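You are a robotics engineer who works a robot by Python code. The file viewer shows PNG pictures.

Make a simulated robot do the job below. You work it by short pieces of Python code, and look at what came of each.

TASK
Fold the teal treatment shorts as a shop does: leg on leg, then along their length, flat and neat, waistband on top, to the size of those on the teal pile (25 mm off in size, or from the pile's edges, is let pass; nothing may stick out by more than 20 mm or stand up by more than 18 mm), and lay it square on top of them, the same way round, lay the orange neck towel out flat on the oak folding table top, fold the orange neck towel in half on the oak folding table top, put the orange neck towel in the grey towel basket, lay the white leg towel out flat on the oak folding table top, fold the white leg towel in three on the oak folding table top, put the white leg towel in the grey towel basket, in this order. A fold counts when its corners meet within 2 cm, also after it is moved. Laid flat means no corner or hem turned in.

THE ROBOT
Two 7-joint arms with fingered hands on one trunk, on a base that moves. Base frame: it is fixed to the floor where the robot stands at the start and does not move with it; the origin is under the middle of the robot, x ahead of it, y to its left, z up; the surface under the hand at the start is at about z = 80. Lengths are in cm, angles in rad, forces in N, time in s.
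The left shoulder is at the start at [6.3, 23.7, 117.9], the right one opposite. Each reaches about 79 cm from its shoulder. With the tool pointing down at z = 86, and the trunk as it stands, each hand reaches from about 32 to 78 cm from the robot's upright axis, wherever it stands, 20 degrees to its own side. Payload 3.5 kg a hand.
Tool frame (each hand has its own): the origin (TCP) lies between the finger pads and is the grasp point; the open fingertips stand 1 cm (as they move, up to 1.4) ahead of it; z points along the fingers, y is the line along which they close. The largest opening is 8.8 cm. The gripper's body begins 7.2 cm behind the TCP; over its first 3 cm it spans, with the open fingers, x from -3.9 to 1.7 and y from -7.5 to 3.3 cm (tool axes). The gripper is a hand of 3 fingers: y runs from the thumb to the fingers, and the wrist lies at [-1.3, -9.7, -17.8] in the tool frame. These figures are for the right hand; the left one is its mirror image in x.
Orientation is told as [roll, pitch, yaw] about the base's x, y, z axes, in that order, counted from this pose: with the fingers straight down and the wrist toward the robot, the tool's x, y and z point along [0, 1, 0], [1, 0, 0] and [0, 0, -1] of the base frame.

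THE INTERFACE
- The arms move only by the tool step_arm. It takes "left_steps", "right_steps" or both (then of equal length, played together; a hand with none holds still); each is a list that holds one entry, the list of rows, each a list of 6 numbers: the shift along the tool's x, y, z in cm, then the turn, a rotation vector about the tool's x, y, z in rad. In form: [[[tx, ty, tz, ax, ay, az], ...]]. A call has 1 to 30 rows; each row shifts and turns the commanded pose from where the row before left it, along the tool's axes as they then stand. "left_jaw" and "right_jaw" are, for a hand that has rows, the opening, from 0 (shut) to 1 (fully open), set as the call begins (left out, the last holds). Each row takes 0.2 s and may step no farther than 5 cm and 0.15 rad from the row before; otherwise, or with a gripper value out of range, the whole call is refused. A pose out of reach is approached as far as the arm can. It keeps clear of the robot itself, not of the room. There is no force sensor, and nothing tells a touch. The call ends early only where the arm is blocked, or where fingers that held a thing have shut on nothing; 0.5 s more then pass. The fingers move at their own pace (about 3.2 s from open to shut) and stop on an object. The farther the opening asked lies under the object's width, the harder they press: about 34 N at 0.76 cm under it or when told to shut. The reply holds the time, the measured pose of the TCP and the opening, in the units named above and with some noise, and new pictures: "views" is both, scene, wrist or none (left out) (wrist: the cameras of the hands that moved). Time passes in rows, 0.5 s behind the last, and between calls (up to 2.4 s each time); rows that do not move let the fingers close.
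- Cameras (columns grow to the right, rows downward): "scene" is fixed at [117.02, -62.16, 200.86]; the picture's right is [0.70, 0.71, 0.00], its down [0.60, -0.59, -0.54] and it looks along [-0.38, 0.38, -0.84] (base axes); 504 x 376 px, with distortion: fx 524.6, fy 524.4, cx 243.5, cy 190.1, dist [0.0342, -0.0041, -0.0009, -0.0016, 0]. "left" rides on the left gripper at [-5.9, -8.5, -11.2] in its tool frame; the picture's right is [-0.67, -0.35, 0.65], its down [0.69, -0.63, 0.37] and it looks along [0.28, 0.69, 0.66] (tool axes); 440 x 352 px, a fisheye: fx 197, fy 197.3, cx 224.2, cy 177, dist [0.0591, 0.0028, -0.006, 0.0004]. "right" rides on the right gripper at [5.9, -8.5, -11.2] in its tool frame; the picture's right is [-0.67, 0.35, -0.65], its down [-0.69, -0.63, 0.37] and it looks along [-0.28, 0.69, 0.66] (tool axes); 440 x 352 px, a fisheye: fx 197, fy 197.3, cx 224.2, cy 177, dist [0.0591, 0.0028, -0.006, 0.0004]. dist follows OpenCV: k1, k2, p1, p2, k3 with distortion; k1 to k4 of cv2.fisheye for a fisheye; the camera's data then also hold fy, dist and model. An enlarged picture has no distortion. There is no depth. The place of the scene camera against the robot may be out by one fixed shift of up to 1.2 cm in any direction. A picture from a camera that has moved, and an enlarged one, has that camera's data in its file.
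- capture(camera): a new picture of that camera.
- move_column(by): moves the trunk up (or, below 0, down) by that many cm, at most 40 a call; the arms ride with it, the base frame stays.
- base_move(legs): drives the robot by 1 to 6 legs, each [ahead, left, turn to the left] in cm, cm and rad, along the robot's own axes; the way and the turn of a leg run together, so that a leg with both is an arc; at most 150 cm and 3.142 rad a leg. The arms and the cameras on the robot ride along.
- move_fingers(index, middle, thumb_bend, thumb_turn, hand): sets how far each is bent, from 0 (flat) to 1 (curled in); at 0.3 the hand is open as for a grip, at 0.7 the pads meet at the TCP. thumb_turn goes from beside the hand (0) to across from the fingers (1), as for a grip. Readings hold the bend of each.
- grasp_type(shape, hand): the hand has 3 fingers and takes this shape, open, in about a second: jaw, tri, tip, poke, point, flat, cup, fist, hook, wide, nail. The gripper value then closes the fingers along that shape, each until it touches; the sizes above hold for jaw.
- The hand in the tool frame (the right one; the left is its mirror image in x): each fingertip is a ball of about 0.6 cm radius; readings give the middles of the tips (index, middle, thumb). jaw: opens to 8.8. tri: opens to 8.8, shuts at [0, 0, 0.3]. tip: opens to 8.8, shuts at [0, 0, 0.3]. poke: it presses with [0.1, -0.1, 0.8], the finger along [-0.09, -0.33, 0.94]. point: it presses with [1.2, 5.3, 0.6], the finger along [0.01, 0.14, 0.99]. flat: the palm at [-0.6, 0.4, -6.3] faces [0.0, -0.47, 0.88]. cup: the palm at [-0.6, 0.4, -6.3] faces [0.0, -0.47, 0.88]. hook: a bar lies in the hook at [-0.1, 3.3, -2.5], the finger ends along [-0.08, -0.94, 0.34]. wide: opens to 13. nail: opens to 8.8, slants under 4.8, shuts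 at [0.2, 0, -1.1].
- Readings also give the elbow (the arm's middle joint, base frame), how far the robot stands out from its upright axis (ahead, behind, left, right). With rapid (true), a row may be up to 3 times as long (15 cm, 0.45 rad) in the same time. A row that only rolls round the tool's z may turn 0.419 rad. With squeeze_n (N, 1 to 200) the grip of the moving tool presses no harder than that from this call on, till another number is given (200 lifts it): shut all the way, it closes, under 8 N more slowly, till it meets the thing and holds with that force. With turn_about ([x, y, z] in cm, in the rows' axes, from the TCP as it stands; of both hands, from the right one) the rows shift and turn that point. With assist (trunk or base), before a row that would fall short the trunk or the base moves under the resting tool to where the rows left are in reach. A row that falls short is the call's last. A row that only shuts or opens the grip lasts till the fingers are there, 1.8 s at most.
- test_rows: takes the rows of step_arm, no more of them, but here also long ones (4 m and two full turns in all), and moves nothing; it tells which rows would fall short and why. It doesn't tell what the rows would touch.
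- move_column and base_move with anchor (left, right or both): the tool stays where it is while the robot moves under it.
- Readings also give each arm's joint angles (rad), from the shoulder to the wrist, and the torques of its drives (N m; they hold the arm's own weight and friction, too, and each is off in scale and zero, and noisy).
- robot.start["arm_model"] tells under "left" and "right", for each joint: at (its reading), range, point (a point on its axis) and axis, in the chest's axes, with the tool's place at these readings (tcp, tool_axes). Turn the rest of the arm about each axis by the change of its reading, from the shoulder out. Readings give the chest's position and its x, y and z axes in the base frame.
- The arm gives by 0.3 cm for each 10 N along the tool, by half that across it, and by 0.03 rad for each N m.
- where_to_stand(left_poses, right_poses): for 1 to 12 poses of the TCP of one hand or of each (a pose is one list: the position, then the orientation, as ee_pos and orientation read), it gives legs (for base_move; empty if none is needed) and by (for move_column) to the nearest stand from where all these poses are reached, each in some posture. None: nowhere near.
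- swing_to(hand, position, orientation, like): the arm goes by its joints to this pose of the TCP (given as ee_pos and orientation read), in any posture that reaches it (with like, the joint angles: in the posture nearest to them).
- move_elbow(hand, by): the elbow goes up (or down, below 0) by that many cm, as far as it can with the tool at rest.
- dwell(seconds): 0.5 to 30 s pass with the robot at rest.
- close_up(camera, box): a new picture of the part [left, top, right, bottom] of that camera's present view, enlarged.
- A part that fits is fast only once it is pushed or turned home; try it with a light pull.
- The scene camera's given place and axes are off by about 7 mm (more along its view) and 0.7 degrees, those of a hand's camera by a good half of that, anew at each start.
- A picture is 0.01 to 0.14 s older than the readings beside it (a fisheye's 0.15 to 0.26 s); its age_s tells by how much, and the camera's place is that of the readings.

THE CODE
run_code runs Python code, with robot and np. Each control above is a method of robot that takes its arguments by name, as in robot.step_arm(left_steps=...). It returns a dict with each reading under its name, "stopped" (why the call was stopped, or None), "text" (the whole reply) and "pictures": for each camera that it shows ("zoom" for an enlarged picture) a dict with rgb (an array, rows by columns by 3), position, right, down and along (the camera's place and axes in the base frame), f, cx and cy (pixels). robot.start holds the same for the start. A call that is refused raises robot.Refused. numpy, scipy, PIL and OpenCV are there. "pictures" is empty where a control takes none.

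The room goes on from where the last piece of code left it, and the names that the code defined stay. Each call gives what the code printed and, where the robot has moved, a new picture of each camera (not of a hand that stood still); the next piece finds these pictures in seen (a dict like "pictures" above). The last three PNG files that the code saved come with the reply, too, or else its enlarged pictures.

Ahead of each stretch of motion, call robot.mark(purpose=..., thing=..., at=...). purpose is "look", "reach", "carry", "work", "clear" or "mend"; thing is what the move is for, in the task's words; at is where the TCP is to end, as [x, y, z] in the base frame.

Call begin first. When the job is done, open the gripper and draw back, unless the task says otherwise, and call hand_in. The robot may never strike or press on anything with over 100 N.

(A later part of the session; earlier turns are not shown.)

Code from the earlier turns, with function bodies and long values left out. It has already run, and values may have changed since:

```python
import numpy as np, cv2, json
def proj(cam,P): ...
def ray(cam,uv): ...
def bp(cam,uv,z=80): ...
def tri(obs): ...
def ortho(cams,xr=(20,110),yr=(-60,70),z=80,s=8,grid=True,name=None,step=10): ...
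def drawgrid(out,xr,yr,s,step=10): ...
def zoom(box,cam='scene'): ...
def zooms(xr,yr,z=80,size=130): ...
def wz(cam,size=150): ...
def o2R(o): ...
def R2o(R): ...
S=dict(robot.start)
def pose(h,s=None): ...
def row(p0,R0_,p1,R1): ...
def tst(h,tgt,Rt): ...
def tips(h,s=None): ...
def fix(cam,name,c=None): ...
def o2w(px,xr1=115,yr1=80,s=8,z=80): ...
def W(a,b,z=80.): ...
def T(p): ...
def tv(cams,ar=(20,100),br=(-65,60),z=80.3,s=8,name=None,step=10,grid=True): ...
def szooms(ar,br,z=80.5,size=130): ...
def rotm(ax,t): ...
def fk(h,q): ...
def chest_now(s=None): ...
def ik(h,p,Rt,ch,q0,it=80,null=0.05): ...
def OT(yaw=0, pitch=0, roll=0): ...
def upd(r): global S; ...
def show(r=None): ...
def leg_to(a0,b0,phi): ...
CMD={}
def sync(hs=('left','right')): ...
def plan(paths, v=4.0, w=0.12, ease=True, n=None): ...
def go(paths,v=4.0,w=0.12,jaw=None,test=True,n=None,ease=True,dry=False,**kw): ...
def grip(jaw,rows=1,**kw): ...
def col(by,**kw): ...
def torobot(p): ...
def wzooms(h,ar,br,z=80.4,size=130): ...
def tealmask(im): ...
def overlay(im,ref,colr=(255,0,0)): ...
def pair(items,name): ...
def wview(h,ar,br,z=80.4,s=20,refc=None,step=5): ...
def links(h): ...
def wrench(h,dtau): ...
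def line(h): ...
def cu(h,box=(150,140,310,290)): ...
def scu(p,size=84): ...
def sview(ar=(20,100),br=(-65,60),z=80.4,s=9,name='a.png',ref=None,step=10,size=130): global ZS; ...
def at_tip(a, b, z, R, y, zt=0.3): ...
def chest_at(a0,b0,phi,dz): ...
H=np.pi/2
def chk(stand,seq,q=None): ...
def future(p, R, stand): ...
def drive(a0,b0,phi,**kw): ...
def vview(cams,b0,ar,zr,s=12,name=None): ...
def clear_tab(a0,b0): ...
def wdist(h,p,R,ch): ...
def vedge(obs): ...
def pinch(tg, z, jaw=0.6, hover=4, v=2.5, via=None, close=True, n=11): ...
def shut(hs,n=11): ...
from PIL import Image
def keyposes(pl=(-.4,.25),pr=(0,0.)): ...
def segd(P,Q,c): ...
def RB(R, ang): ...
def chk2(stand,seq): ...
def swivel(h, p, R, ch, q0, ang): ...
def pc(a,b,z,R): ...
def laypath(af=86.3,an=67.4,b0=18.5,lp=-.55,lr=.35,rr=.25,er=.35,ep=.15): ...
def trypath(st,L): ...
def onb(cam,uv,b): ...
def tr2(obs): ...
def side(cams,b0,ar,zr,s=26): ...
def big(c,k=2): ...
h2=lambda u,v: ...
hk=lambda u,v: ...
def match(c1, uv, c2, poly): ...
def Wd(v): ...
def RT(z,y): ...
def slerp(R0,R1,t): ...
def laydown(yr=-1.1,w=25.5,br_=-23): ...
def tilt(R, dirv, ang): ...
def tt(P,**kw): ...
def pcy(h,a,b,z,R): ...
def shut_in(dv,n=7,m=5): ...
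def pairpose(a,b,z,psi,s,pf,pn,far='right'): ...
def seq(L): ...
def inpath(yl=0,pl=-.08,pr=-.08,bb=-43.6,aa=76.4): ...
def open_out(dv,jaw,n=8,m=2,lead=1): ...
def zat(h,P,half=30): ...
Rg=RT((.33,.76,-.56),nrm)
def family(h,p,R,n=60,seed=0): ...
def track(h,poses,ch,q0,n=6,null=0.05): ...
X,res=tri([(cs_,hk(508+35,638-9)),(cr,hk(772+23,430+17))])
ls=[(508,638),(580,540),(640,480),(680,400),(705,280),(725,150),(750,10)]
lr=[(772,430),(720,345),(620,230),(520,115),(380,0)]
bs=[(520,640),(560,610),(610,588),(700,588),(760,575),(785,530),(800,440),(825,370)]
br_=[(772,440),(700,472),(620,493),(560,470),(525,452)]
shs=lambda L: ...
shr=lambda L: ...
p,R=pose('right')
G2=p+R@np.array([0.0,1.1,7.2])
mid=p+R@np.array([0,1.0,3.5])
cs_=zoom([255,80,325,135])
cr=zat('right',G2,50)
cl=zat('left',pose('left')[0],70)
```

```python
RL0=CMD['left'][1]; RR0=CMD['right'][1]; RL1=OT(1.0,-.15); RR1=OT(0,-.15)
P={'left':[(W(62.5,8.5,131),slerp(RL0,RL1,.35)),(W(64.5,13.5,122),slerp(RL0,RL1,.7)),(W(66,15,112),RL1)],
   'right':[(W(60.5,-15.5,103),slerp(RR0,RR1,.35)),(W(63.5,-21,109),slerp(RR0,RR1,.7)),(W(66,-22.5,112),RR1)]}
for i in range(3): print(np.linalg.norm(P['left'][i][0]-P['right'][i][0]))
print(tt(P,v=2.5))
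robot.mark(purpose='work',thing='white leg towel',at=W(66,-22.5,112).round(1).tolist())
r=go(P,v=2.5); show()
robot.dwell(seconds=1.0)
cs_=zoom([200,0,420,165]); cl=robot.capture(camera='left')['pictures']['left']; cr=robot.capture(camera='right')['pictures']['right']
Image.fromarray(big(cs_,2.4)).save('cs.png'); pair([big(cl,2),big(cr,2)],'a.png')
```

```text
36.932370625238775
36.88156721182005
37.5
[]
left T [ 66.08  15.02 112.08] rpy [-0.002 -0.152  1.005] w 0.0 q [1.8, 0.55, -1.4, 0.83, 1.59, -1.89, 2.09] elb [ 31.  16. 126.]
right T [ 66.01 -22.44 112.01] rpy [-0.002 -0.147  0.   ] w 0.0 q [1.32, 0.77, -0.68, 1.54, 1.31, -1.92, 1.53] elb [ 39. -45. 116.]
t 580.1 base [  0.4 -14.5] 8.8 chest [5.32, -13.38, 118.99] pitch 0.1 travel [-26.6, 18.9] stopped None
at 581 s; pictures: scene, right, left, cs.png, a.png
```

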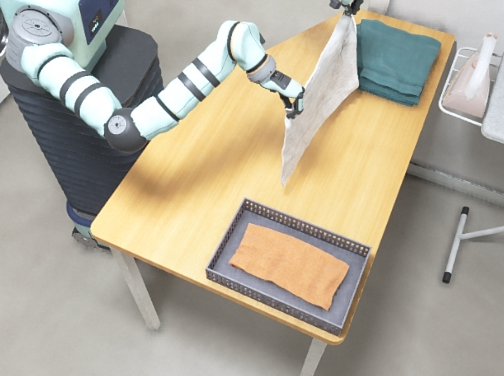

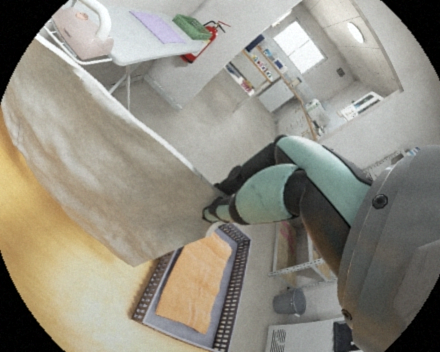

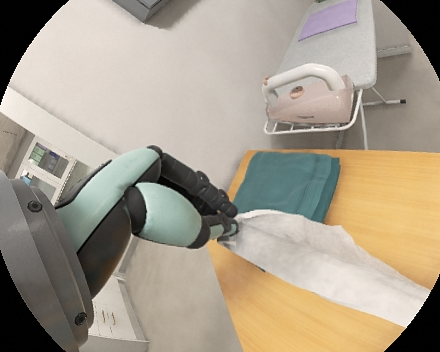

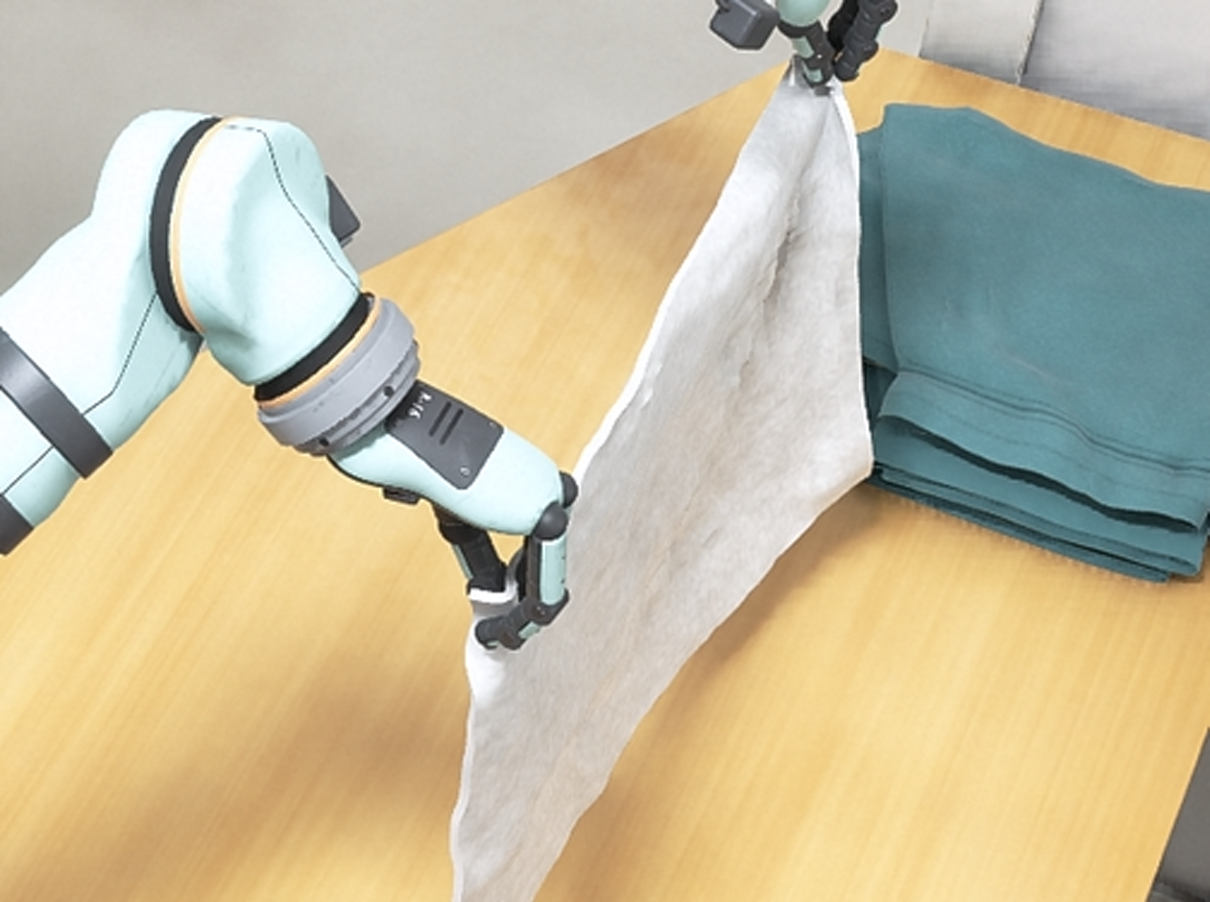

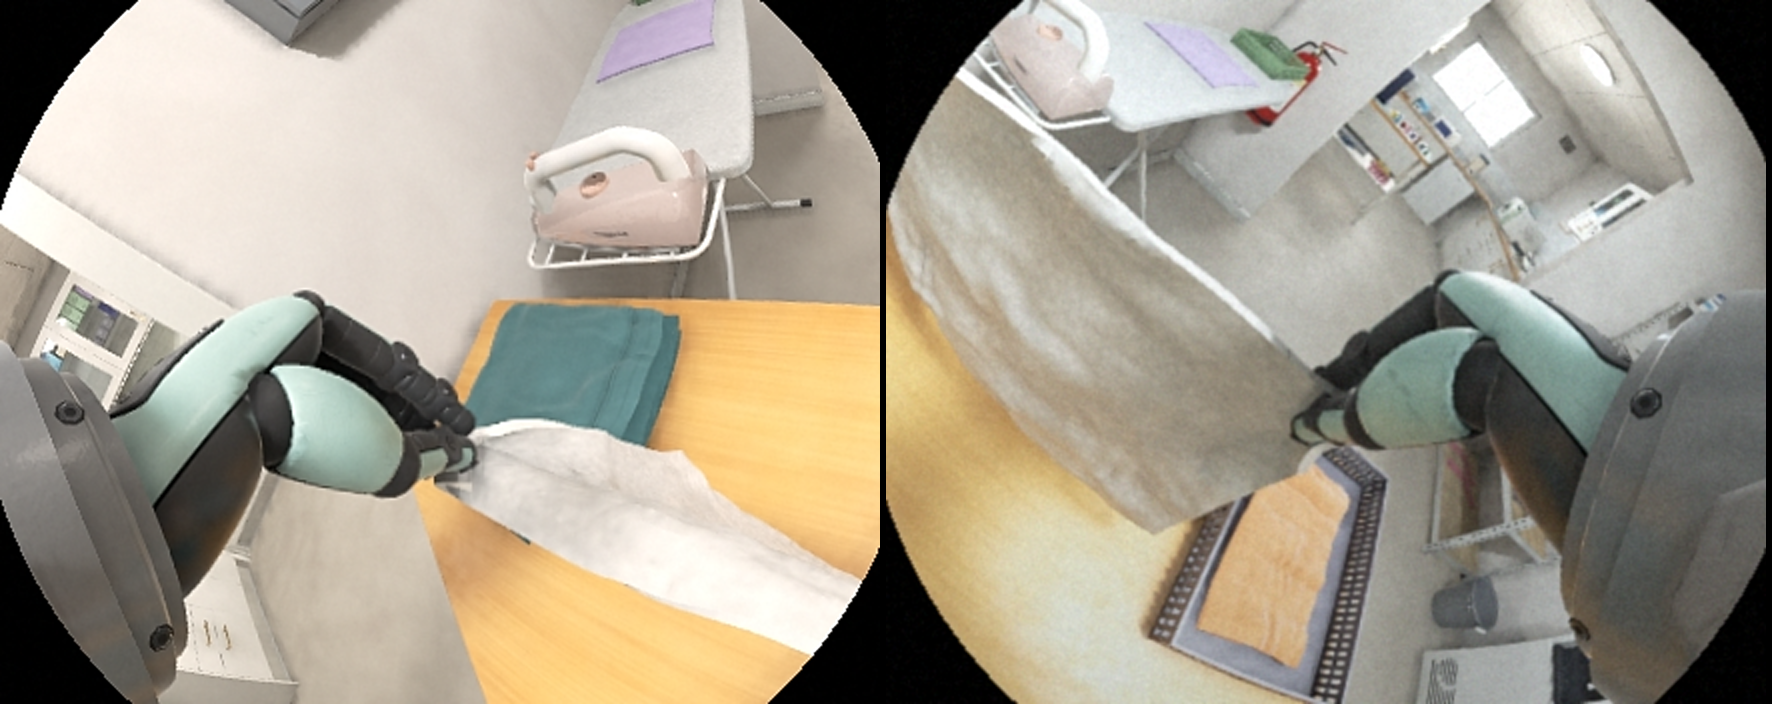

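```python
sc=seen['scene']
print('LL',tr2([(cs_,hk(872,472)),(cl,(682/2,451/2))]))
print('RL',tr2([(sc,(283,189)),(cr,((1152-886)/2,532/2))]))
print('basket rim near-left', tr2([(sc,(245,198.5)),(cr,((1150-886)/2,636/2))]))
print(T(bp(sc,(245,198.5),86.4)).round(1), T(bp(cr,((1150-886)/2,636/2),86.4)).round(1))
cl2=zat('left',pose('left')[0],50); Image.fromarray(big(cl2,2)).save('cl.png')
```

```text
LL (array([72.6, 15.8, 87.2]), (array([0.06, 0.06]),))
RL (array([ 66.9, -25.7,  85.6]), (array([0.44, 0.44]),))
basket rim near-left (array([ 58.8, -31.2,  82.9]), (array([0.68, 0.68]),))
[ 59.1 -33.4  86.4] [ 59.1 -29.6  86.4]
at 583 s; pictures: cl.png
```

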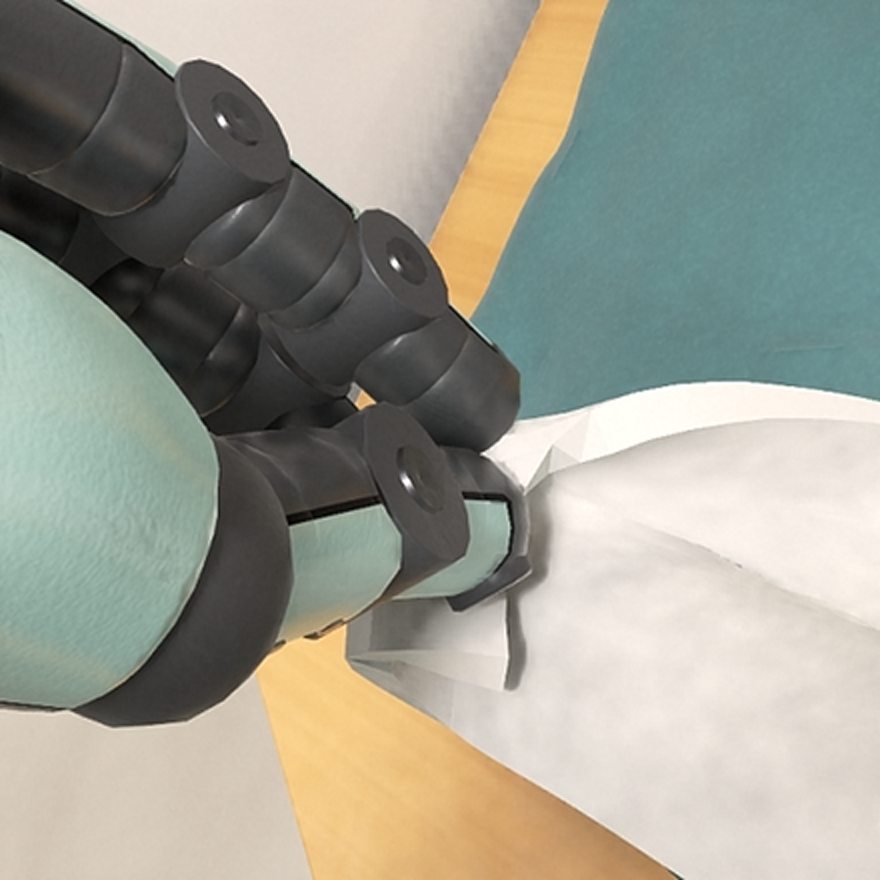

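```python
RL2=RB(OT(.9,0),.35); RR2=OT(0,-.4)
P={'left':[(W(64.5,15,106),slerp(RL1,RL2,.15)),(W(54,15.2,93.5),slerp(RL1,RL2,.6)),(W(45.5,15.3,84.5),RL2),(W(42.5,15.3,82.3),RL2)],
   'right':[(W(65,-22.5,106),slerp(RR1,RR2,.15)),(W(54,-22.6,93.5),slerp(RR1,RR2,.6)),(W(45.5,-22.7,84.3),RR2),(W(42.5,-22.7,82.0),RR2)]}
print(tt(P,v=2.2))
ch=chest_now()
for h in P: track(h,[CMD[h]]+P[h],ch,S[h+'_joint angles'])
for h in P:
    p,R=P[h][-1]; print(h,'wrist',T(p+R@np.array([-1.3 if h=='right' else 1.3,-9.7,-17.8])).round(1),'cam',T(p+R@np.array([5.9 if h=='right' else -5.9,-8.5,-11.2])).round(1),'thumb open',T(p+R@np.array([0,-3,.2])).round(1),'fing open',T(p+R@np.array([0,3,.2])).round(1))
```

```text
[]
   l [ 64.  15. 106.] err 0.0 0.00 q [ 1.68  0.62 -1.41  1.06  1.49 -1.84  2.24] m 0.76 elb [ 31.  20. 123.]
   l [54. 15. 94.] err 0.0 0.00 q [ 1.34  0.87 -1.41  1.74  1.2  -1.88  2.71] m 0.29 elb [ 26.  29. 116.]
   l [45. 15. 84.] err 0.0 0.00 q [ 0.73  0.86 -1.08  1.98  0.68 -1.94  2.69] m 0.32 elb [ 16.  31. 103.]
   l [42. 15. 82.] err 0.0 0.00 q [ 0.36  0.65 -0.73  2.01  0.37 -1.87  2.33] m 0.50 elb [ 8. 27. 95.]
   r [ 65. -22. 106.] err 0.0 0.00 q [ 1.21  0.81 -0.78  1.64  1.16 -1.76  1.59] m 0.88 elb [ 38. -47. 114.]
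   r [ 54. -23.  94.] err 0.0 0.00 q [ 0.84  0.84 -0.92  2.08  0.74 -1.82  1.93] m 0.44 elb [ 32. -51. 105.]
   r [ 45. -23.  84.] err 0.0 0.00 q [ 0.47  0.72 -1.02  2.15  0.2  -1.78  1.98] m 0.36 elb [ 23. -52.  97.]
   r [ 42. -23.  82.] err 0.0 0.00 q [ 0.28  0.63 -0.96  2.15  0.01 -1.7   1.86] m 0.36 elb [ 18. -51.  94.]
left wrist [29.8  8.5 96.6] cam [38.   5.  92.6] thumb open [40.8 13.  81.5] fing open [44.3 17.6 82.8]
right wrist [ 26.6 -24.   94.6] cam [ 30.3 -16.8  89. ] thumb open [ 39.8 -22.7  80.6] fing open [ 45.3 -22.7  83. ]
at 583 s; pictures: scene
```

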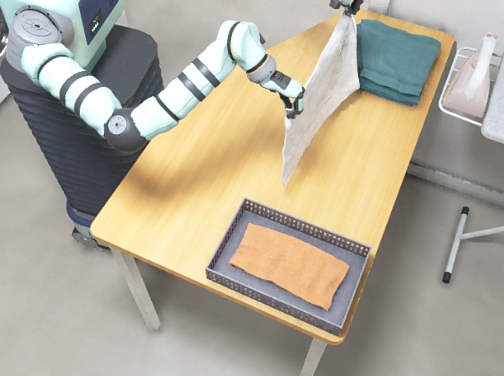

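```python
P['right'][-1]=(W(42.5,-22.7,82.3),RR2)
robot.mark(purpose='work',thing='white leg towel',at=W(42.5,-22.7,82.3).round(1).tolist())
r=go(P,v=2.2); show()
sview((30,80),(-35,28),s=14,step=5)
pair([big(zat('left',pose('left')[0],70),1.6),big(zat('right',pose('right')[0],70),1.6)],'b.png')
```

```text
left T [42.61 15.29 82.3 ] rpy [-0.281 -0.216  0.932] w 0.0 q [0.87, 0.94, -1.37, 2.03, 0.71, -1.94, 2.94] elb [ 17.  32. 106.]
right T [ 42.32 -22.77  82.42] rpy [-0.007 -0.394  0.005] w 0.0 q [0.48, 0.75, -1.17, 2.18, 0.18, -1.87, 2.13] elb [ 23. -53.  97.]
t 587.7 base [  0.4 -14.5] 8.8 chest [5.02, -13.45, 119.04] pitch 0.097 travel [-26.6, 18.9] stopped None
at 588 s; pictures: scene, right, left, a.png, b.png
```

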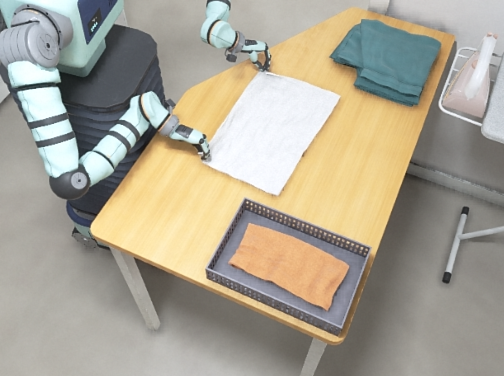

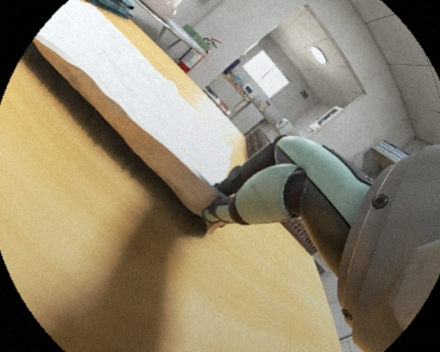

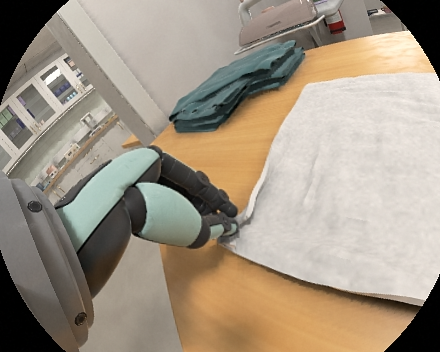

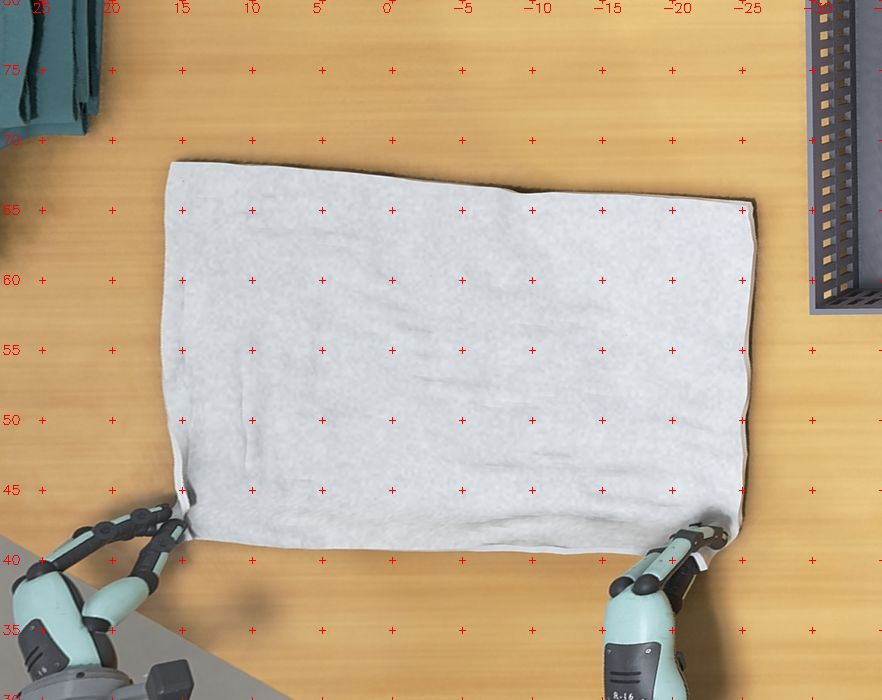

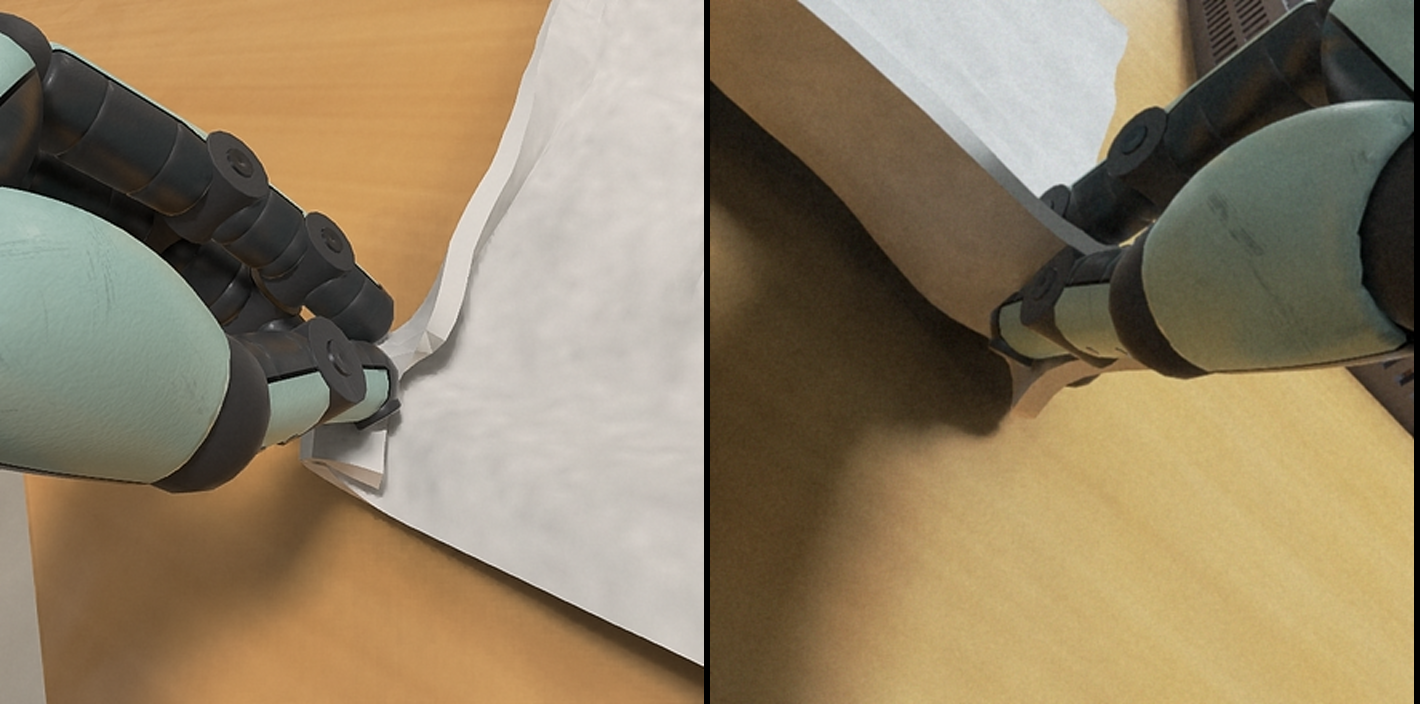

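```python
show()
RL3=RB(OT(.75,0),.3)
P={'left':[(W(40.0,15.5,82.0),RL3)]}
print(tt(P,v=1.0))
robot.mark(purpose='work',thing='white leg towel',at=W(40,15.5,82).round(1).tolist())
r=go(P,v=1.0,w=.06); show()
sview((30,80),(-35,28),s=14,step=5)
pair([big(zat('left',pose('left')[0],70),1.6)],'b.png')
```

```text
left T [42.61 15.29 82.3 ] rpy [-0.281 -0.216  0.932] w 0.0 q [0.87, 0.94, -1.37, 2.03, 0.71, -1.94, 2.94] elb [ 17.  32. 106.]
right T [ 42.32 -22.77  82.42] rpy [-0.007 -0.394  0.005] w 0.0 q [0.48, 0.75, -1.17, 2.18, 0.18, -1.87, 2.13] elb [ 23. -53.  97.]
t 587.7 base [  0.4 -14.5] 8.8 chest [5.02, -13.45, 119.04] pitch 0.097 travel [-26.6, 18.9] stopped None
[]
left T [40.12 15.44 82.09] rpy [-0.213 -0.222  0.778] w 0.0 q [0.76, 1.0, -1.31, 2.12, 0.6, -1.86, 2.74] elb [ 15.  34. 106.]
right T [ 42.29 -22.76  82.4 ] rpy [-0.007 -0.394  0.005] w 0.0 q [0.48, 0.74, -1.17, 2.18, 0.18, -1.87, 2.13] elb [ 23. -53.  97.]
t 589.0 base [  0.4 -14.5] 8.8 chest [5.01, -13.48, 119.05] pitch 0.097 travel [-26.6, 18.9] stopped None
at 589 s; pictures: scene, left, a.png, b.png
```

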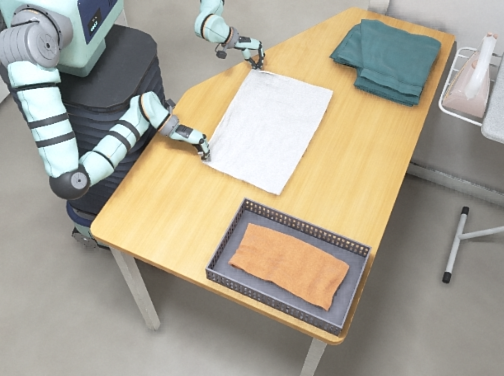

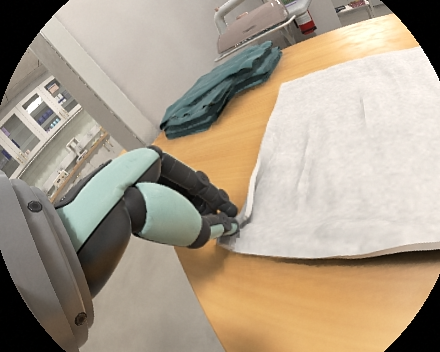

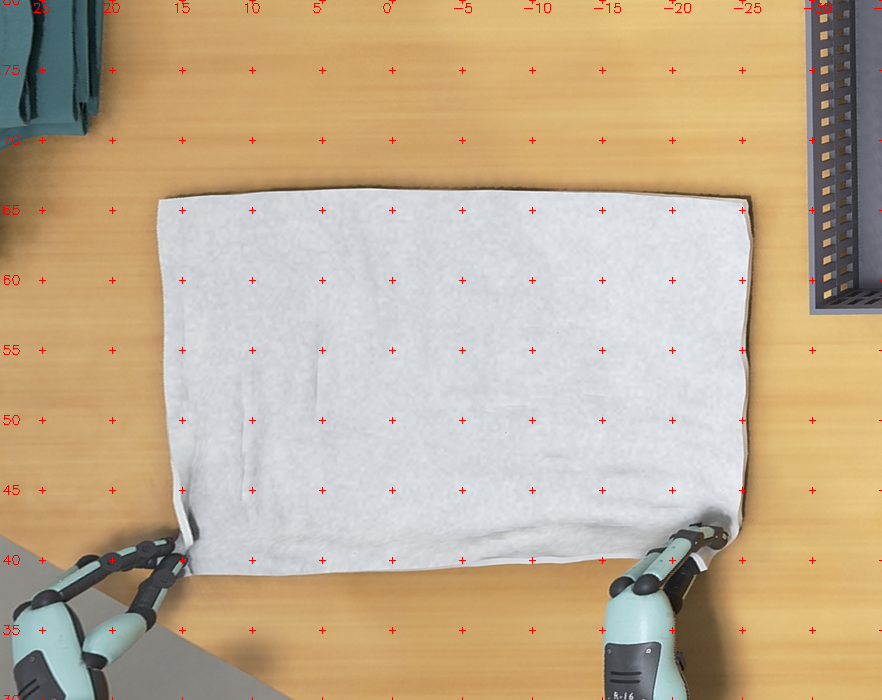

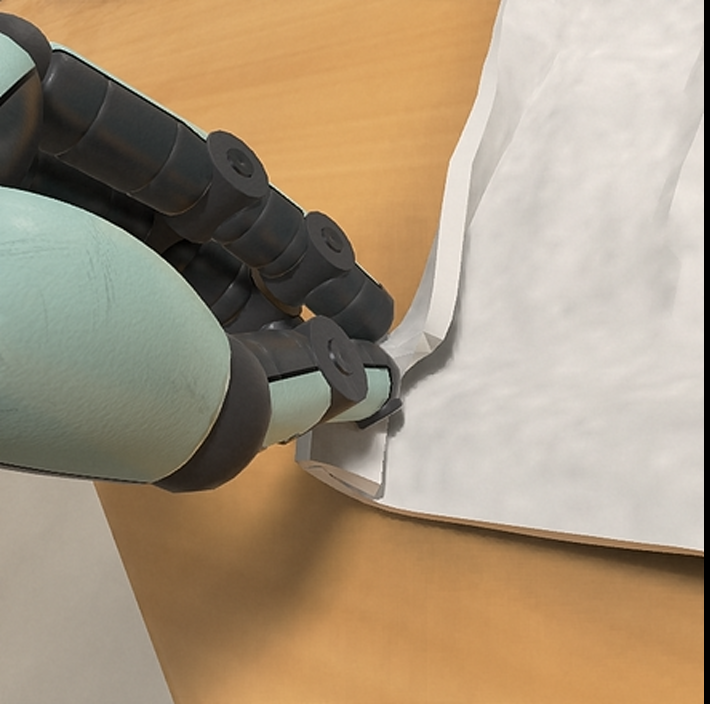

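```python
robot.mark(purpose='clear',thing='white leg towel',at=W(40,-23,88).round(1).tolist())
open_out({'right':(-1.6,0,.45),'left':(0,1.2,.5)},.55,n=7,m=0,lead=1)
r=go({'right':[(W(39.8,-22.7,84.5),RR2),(W(39.8,-22.5,89),OT(0,-.3))],'left':[(W(40,17,84.5),RL3),(W(40.5,16.5,89),RB(OT(.6,0),.25))]},v=2); show()
robot.dwell(seconds=1.2)
sview((30,80),(-35,28),s=14,step=5)
pair([big(zat('left',W(42,15,80.5),70),1.6),big(zat('right',W(42,-23,80.5),70),1.6)],'b.png')
```

```text
r z 82.80 dz 0.05 a 40.72 b -22.81 tq [6.07, 3.35, 3.32, 4.17, -0.42, -0.08, 0.06] tipz [83.73 83.69 81.28] 4.94 [array([ 43.6, -22.3,  83.7]), array([ 43.6, -23.8,  83.7]), array([ 37.9, -22.8,  81.3])]
l z 82.51 dz 0.01 a 40.10 b 16.70 tq [8.33, 5.31, 4.55, 3.1, -0.55, -0.41, 0.12] tipz [82.87 82.73 81.67] 4.86 [array([42.7, 18.4, 82.9]), array([41.7, 19.5, 82.7]), array([38. , 14.6, 81.7])]
left T [40.59 16.45 89.03] rpy [-0.145 -0.211  0.614] w 4.86 q [0.84, 1.16, -1.2, 2.28, 0.76, -1.8, 2.49] elb [ 14.  36. 111.]
right T [ 39.63 -22.66  89.03] rpy [-0.002 -0.295  0.005] w 4.9 q [0.43, 0.69, -0.96, 2.42, 0.49, -2.17, 2.03] elb [ 22. -52.  96.]
t 593.8 base [  0.4 -14.5] 8.8 chest [5.04, -13.42, 118.97] pitch 0.098 travel [-26.6, 18.9] stopped None
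at 595 s; pictures: scene, right, left, a.png, b.png
```

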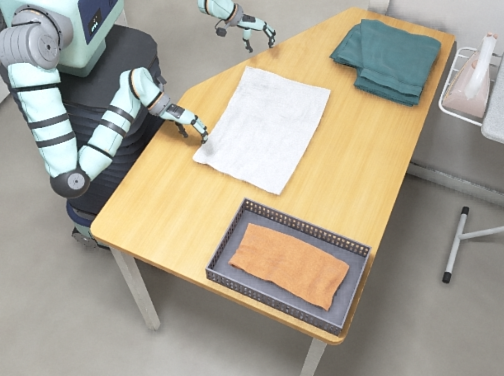

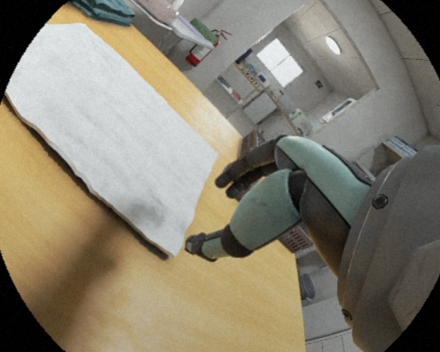

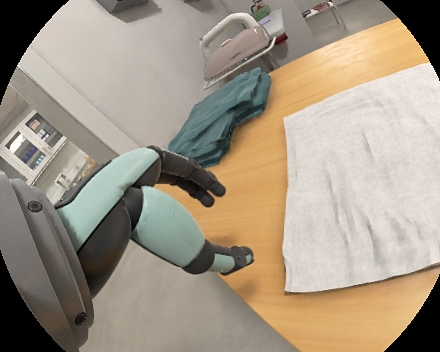

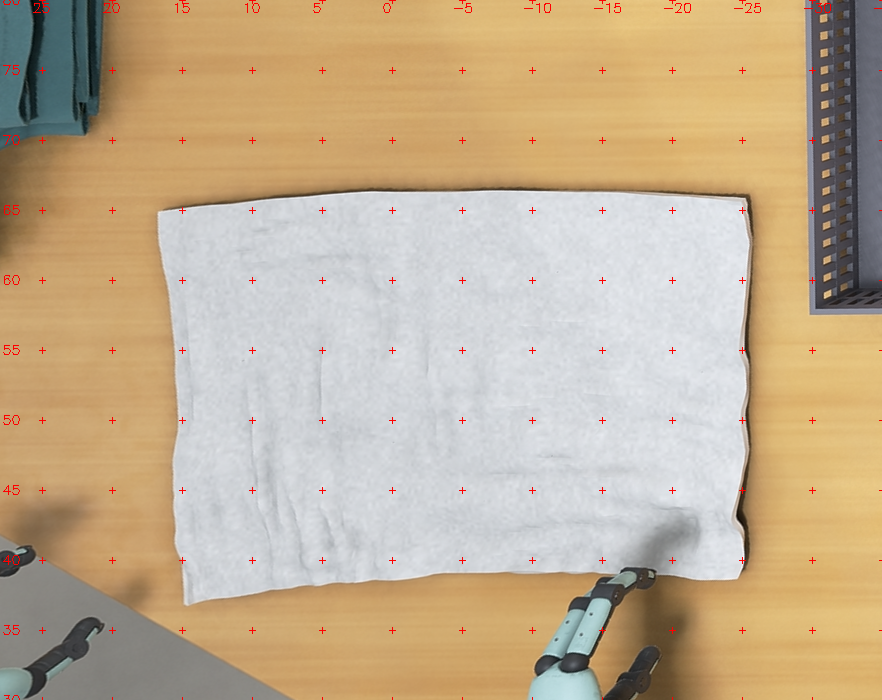

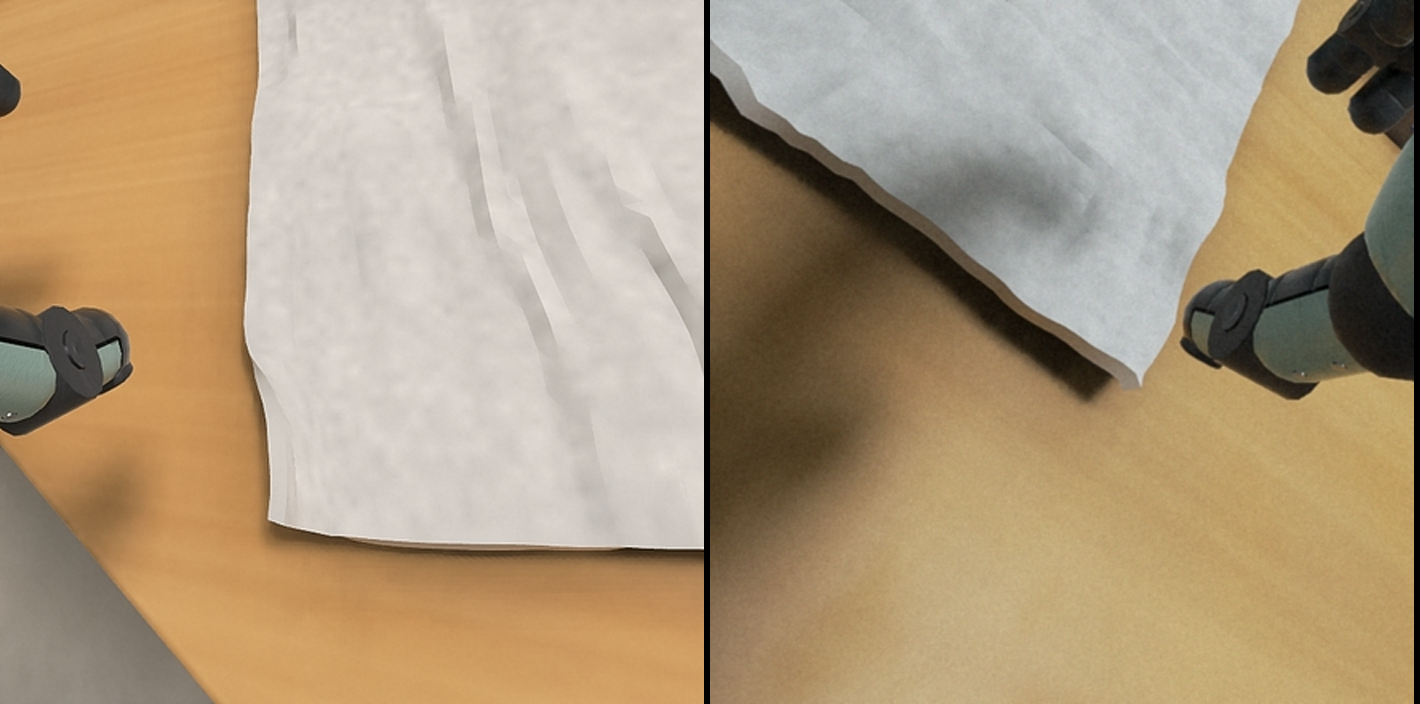

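```python
z1=zat('left',W(38.5,13.5,80.5),30); z2=zat('left',W(41,5,80.5),45); z3=zat('right',W(38.5,8,80.5),35)
pair([big(z1,1.5),big(z2,1.5),big(z3,1.5)],'b.png')
im=wview('left',(33,70),(-10,21),z=80.6,s=22); Image.fromarray(im).save('c.png')
Image.fromarray(big(zoom([225,55,295,110]),2.2)).save('a.png')
```

```text
at 595 s; pictures: b.png, c.png, a.png
```

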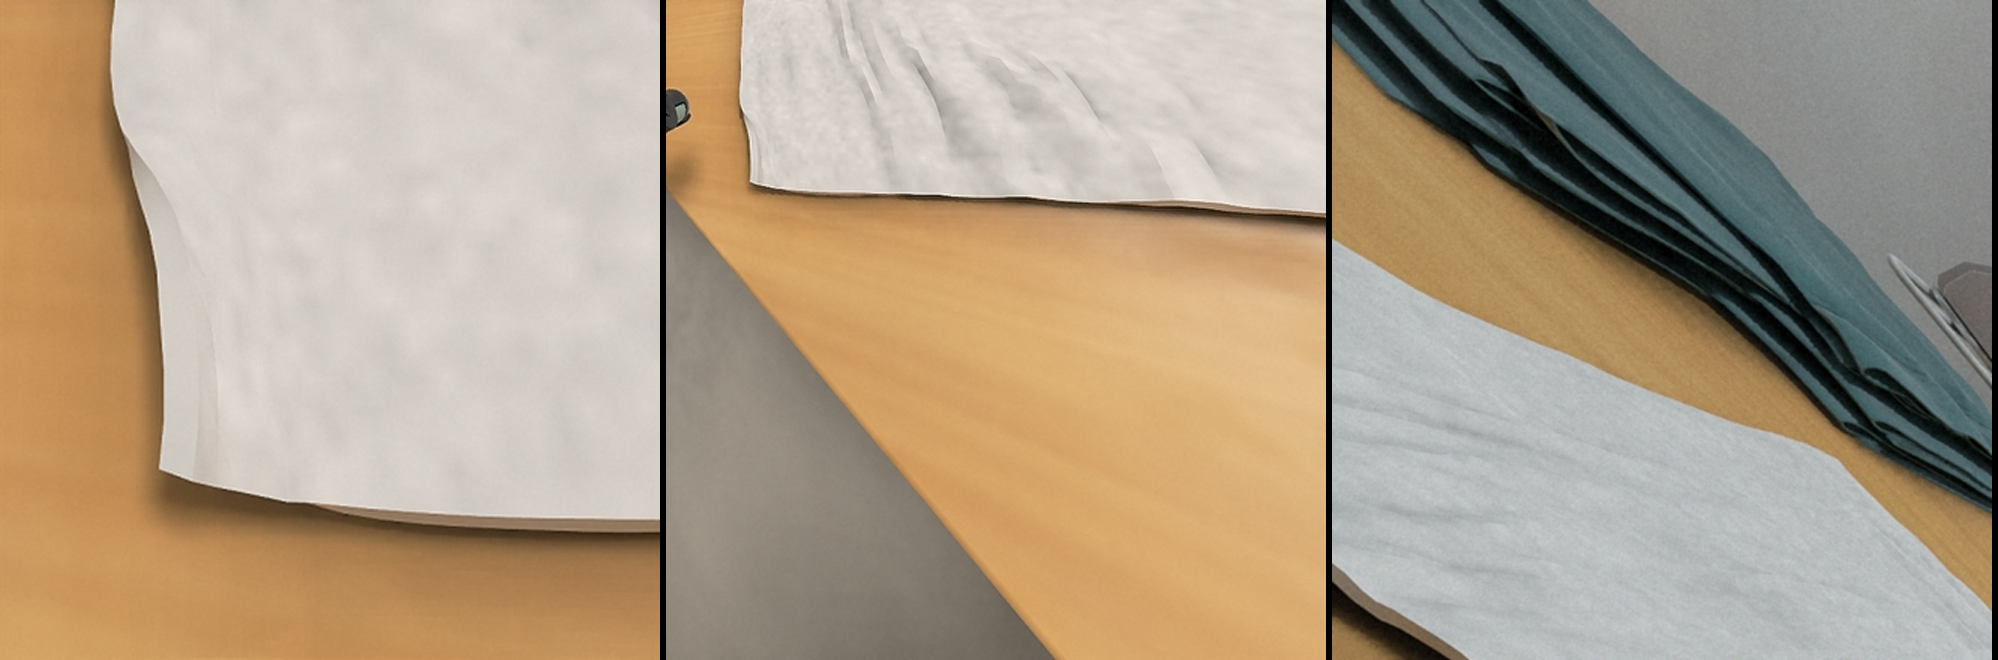

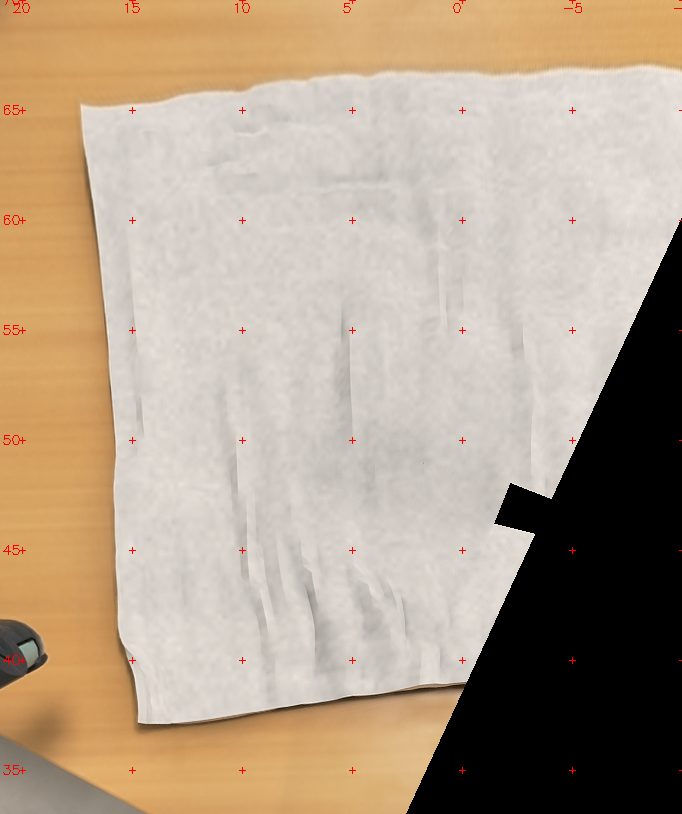

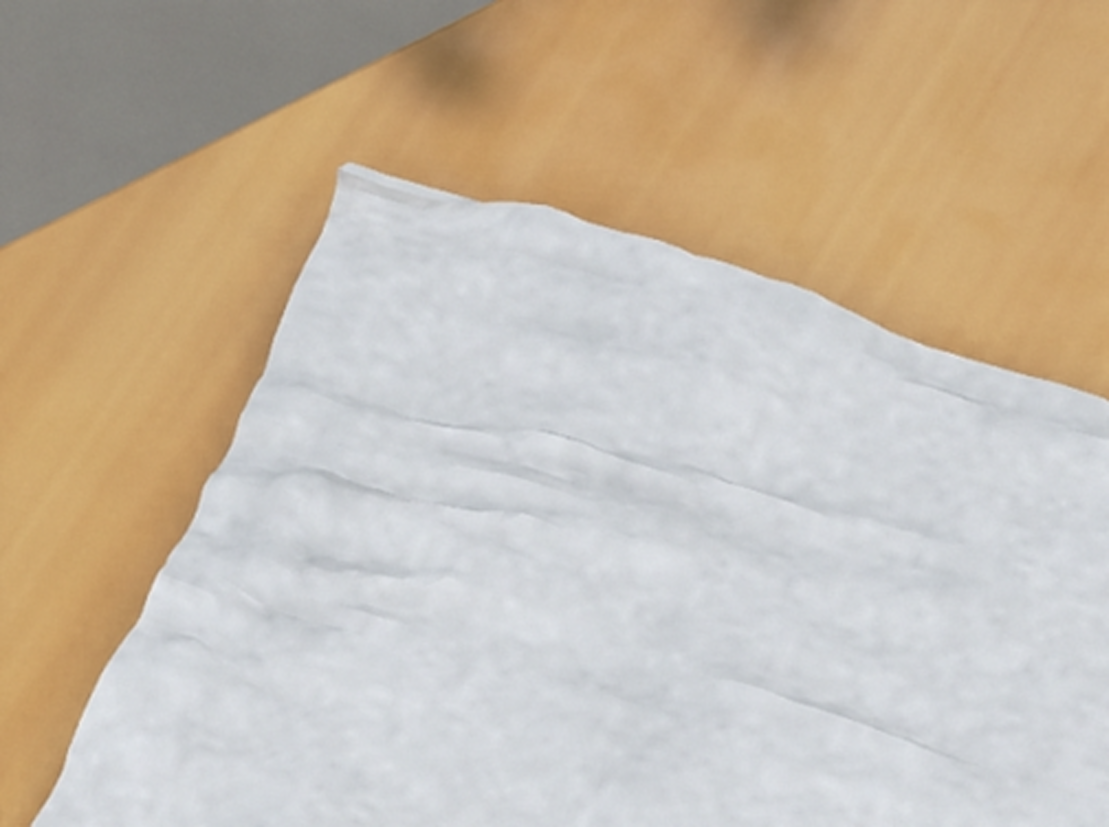

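```python
def geo(h,p,R,ch):
    w=p+R@np.array([-1.3 if h=='right' else 1.3,-9.7,-17.8]); sg=-1 if h=='right' else 1
    sh=ch[0]+ch[1]@np.array([5.3,23.8*sg,1]); d=w-sh; f=ch[1][:,0].copy(); f[2]=0; f/=np.linalg.norm(f); l=np.array([-f[1],f[0],0])
    return np.linalg.norm(d), np.degrees(np.arctan2(-sg*(d@l),d@f))
def flipposes(end,far,lean=.35):
    near='left' if far=='right' else 'right'; Y={'right':H,'left':-H}
    if end=='R': b0,b1=-24.8,-1.0; A={far:(63.5,63.8),near:(41.2,41.0)}; pt={'right':lean,'left':-lean}
    else: b0,b1=16,-8; A={far:(62.7,64),near:(39.3,41)}; pt={'right':-lean,'left':lean}
    return {h:[(W(A[h][0],b0,81),OT(Y[h],0)),(W(np.mean(A[h]),(b0+b1)/2,90),OT(Y[h],pt[h]/2)),(W(A[h][1],b1,82.7),OT(Y[h],pt[h]))] for h in A}
def score(PP,st):
    ch=chest_at(*st); g=np.array([geo(h,p,R,ch) for h in PP for p,R in PP[h]])
    return min(58-g[:,0].max(),(46-g[:,1].max())/1.5,g[:,0].min()-24),g[:,0].max().round(1),g[:,0].min().round(1),g[:,1].max().round()
for end in 'RL':
    for far in ('right','left'):
        PP=flipposes(end,far); out=[]
        for b0 in range(-30,22,2):
            for phi in range(-30,31,3):
                for dz in (-13,-10,-7,-4):
                    a0=0.4 if b0<-3 else 0.4+ (b0+3)*.2
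                    out.append((score(PP,(a0,b0,phi,dz)),(round(a0,1),b0,phi,dz)))
        out.sort(key=lambda x:-x[0][0]); print(end,far,[(np.round(s,1).tolist(),st) for s,st in out[:3]])
        print('   here',[(dz,np.round(score(PP,(.4,-14.5,8.8,dz)),1).tolist()) for dz in (-13,-10,-7,-4)])
print(T(np.array(seen['scene']['position'])))
```

```text
R right [([-0.5, 58.5, 38.2, 47.0], (0.4, -18, 15, -13)), ([-0.5, 58.3, 39.2, 47.0], (0.4, -20, 18, -13)), ([-0.6, 58.2, 40.3, 47.0], (0.4, -22, 21, -13))]
   here [(-13, [-1.4, 59.4, 35.1, 46.0]), (-10, [-2.7, 60.7, 37.2, 44.0]), (-7, [-4.2, 62.2, 38.8, 43.0]), (-4, [-6.0, 64.0, 40.5, 42.0])]
R left [([0.1, 57.9, 41.9, 44.0], (3.4, 12, -30, -13)), ([-0.1, 58.1, 40.7, 44.0], (3.0, 10, -27, -13)), ([-0.2, 58.1, 38.4, 46.0], (1.4, 2, -18, -13))]
   here [(-13, [-4.5, 62.5, 27.6, 41.0]), (-10, [-6.0, 64.0, 29.6, 40.0]), (-7, [-7.6, 65.6, 31.9, 39.0]), (-4, [-9.4, 67.4, 34.5, 38.0])]
L right [([-0.4, 58.4, 33.2, 46.0], (0.4, -4, 9, -13)), ([-0.4, 58.1, 34.8, 47.0], (0.4, -6, 12, -13)), ([-0.5, 57.9, 36.4, 47.0], (0.4, -8, 15, -13))]
   here [(-13, [-6.8, 64.8, 34.1, 33.0]), (-10, [-8.3, 66.3, 34.9, 32.0]), (-7, [-9.9, 67.9, 36.1, 31.0]), (-4, [-11.7, 69.7, 37.7, 31.0])]
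L left [([-0.2, 56.9, 37.3, 46.0], (5.0, 20, -27, -13)), ([-0.2, 58.2, 38.4, 45.0], (5.0, 20, -27, -10)), ([-0.2, 58.2, 36.0, 44.0], (5.0, 20, -24, -13))]
   here [(-13, [-3.0, 59.4, 30.7, 50.0]), (-10, [-2.8, 60.8, 32.9, 49.0]), (-7, [-4.3, 62.3, 35.3, 48.0]), (-4, [-6.0, 64.0, 38.0, 47.0])]
[ 89.72877948 -97.50021607 200.86      ]
at 595 s; pictures: none, as the robot has not moved
```

```python
sync()
ch=chest_now()
P={'right':[(W(50,-22.6,95),OT(.7,-.12)),(W(63.7,-22.4,98),OT(H,0))],'left':[(W(47,-2,96),OT(-.55,-.05)),(W(41.5,-22,98),OT(-H,0))]}
qq={}
for h in P: qq[h]=track(h,[CMD[h]]+P[h],ch,S[h+'_joint angles']); print([np.round(geo(h,p,R,ch),1) for p,R in P[h]])
print(tt(P,v=4,w=.13))
ch2=chest_at(.4,-14.5,8.8,-10)
F={'right':[(W(63.7,-22.4,86),OT(H,0)),(W(63.7,-22.4,81),OT(H,0)),(W(63.9,-11.5,88),OT(H,.05)),(W(64.1,-1.5,82.5),OT(H,.1))],
   'left':[(W(41.5,-22,86),OT(-H,0)),(W(41.5,-22,81),OT(-H,0)),(W(41.5,-11.5,88),OT(-H,-.1)),(W(41.5,-1.5,82.5),OT(-H,-.2))]}
for h in F: track(h,[F[h][0]]+F[h],ch2,qq[h]); print([np.round(geo(h,p,R,ch2),1) for p,R in F[h]])
```

```text
r [ 50. -23.  95.] err 0.0 0.00 q [ 0.86  1.11 -0.86  2.11  1.15 -1.14  0.98] m 0.41 elb [ 30. -57. 111.]
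   r [ 64. -22.  98.] err 0.0 0.00 q [ 1.28  0.7  -0.82  0.86  2.25 -1.62 -0.63] m 0.61 elb [ 39. -43. 114.]
[array([34. ,  1.1]), array([56., -4.])]
   l [47. -2. 96.] err 0.0 0.00 q [ 1.3   0.9  -1.25  1.96  1.24 -1.12  1.09] m 0.55 elb [ 25.  30. 116.]
   l [ 42. -22.  98.] err 0.0 0.00 q [ 1.48  0.36 -1.22  1.53  1.93 -1.16 -0.04] m 0.76 elb [ 32.  14. 115.]
[array([37.7, 17.4]), array([46.8, 37.6])]
[]
   r [ 64. -22.  86.] err 0.0 0.00 q [ 1.27  0.85 -0.66  1.25  2.17 -1.65 -0.4 ] m 0.69 elb [ 41. -47.  99.]
   r [ 64. -22.  81.] err 0.0 0.00 q [ 1.16  0.76 -0.58  1.21  2.06 -1.63 -0.47] m 0.80 elb [ 40. -46.  95.]
   r [ 64. -12.  88.] err 0.0 0.00 q [ 1.43  0.57 -0.65  1.09  1.99 -1.71 -0.23] m 0.87 elb [ 44. -38.  99.]
   r [64. -1. 82.] err 0.0 0.00 q [ 1.57  0.21 -0.67  0.6   1.77 -1.55 -0.43] m 0.57 elb [ 42. -27. 100.]
[array([51.3, -3.9]), array([51.8, -3.9]), array([53.8,  8.7]), array([58.4, 19. ])]
   l [ 42. -22.  86.] err 0.0 0.00 q [ 1.6   0.43 -1.19  1.74  1.81 -1.2   0.19] m 0.77 elb [ 37.  16. 102.]
   l [ 42. -22.  81.] err 0.0 0.00 q [ 1.48  0.4  -1.21  1.71  1.7  -1.17  0.14] m 0.80 elb [36. 16. 98.]
   l [ 42. -12.  88.] err 0.0 0.00 q [ 1.41  0.77 -1.01  1.97  1.95 -1.21  0.01] m 0.54 elb [ 32.  26. 100.]
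   l [42. -2. 82.] err 0.0 0.00 q [ 1.05  0.98 -0.84  1.98  2.1  -1.19 -0.42] m 0.53 elb [24. 33. 96.]
[array([42.8, 41.1]), array([43.4, 41.1]), array([37.7, 25.2]), array([37.1,  7.2])]
at 595 s; pictures: scene
```

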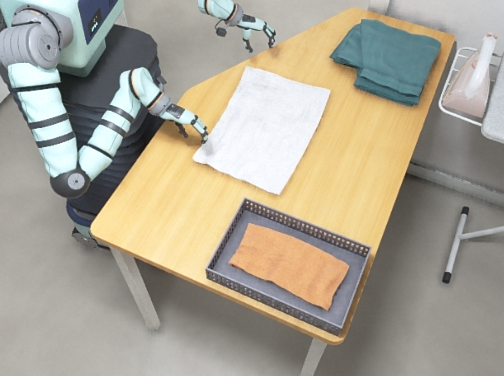

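```python
robot.mark(purpose='reach',thing='white leg towel',at=W(63.7,-22.4,81).round(1).tolist())
r=go(P,v=4,w=.13,jaw={'left':.38,'right':.38}); show()
col(-12); show()
robot.dwell(seconds=.5)
a=wview('right',(36,70),(-30,-12),z=80.7,s=24); b=wview('left',(34,52),(-30,-12),z=80.7,s=24)
pair([a,b],'b.png'); sview((30,80),(-35,28),z=80.7,s=14,step=5)
print(S['left_fingertips'],S['right_fingertips'])
```

```text
left T [ 41.65 -21.93  97.99] rpy [-0.005 -0.002 -1.566] w 3.42 q [1.51, 0.39, -1.26, 1.56, 1.95, -1.1, -0.04] elb [ 32.  15. 117.]
right T [ 63.68 -22.48  97.96] rpy [-0.002  0.002  1.567] w 3.12 q [1.28, 0.73, -0.86, 0.93, 2.27, -1.58, -0.61] elb [ 38. -44. 115.]
t 600.3 base [  0.4 -14.5] 8.8 chest [5.27, -13.46, 119.02] pitch 0.099 travel [-26.6, 18.9] stopped None
left T [ 41.56 -21.91  86.15] rpy [ 0.002  0.004 -1.566] w 3.42 q [1.64, 0.45, -1.21, 1.76, 1.82, -1.17, 0.2] elb [ 37.  16. 103.]
right T [ 63.53 -22.45  86.18] rpy [-0.005  0.     1.565] w 3.12 q [1.24, 0.85, -0.61, 1.3, 2.15, -1.68, -0.35] elb [ 41. -48.  98.]
t 602.4 base [  0.4 -14.5] 8.8 chest [9.28, -11.29, 106.31] pitch 0.253 travel [-14.6, 30.9] stopped None
[[-0.45, 2.22, 0.28], [0.9, 2.25, 0.29], [0.01, -2.32, 0.17]] [[0.45, 2.37, 0.35], [-0.83, 2.16, 0.38], [-0.05, -2.33, 0.28]]
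at 603 s; pictures: scene, right, left, b.png, a.png
```

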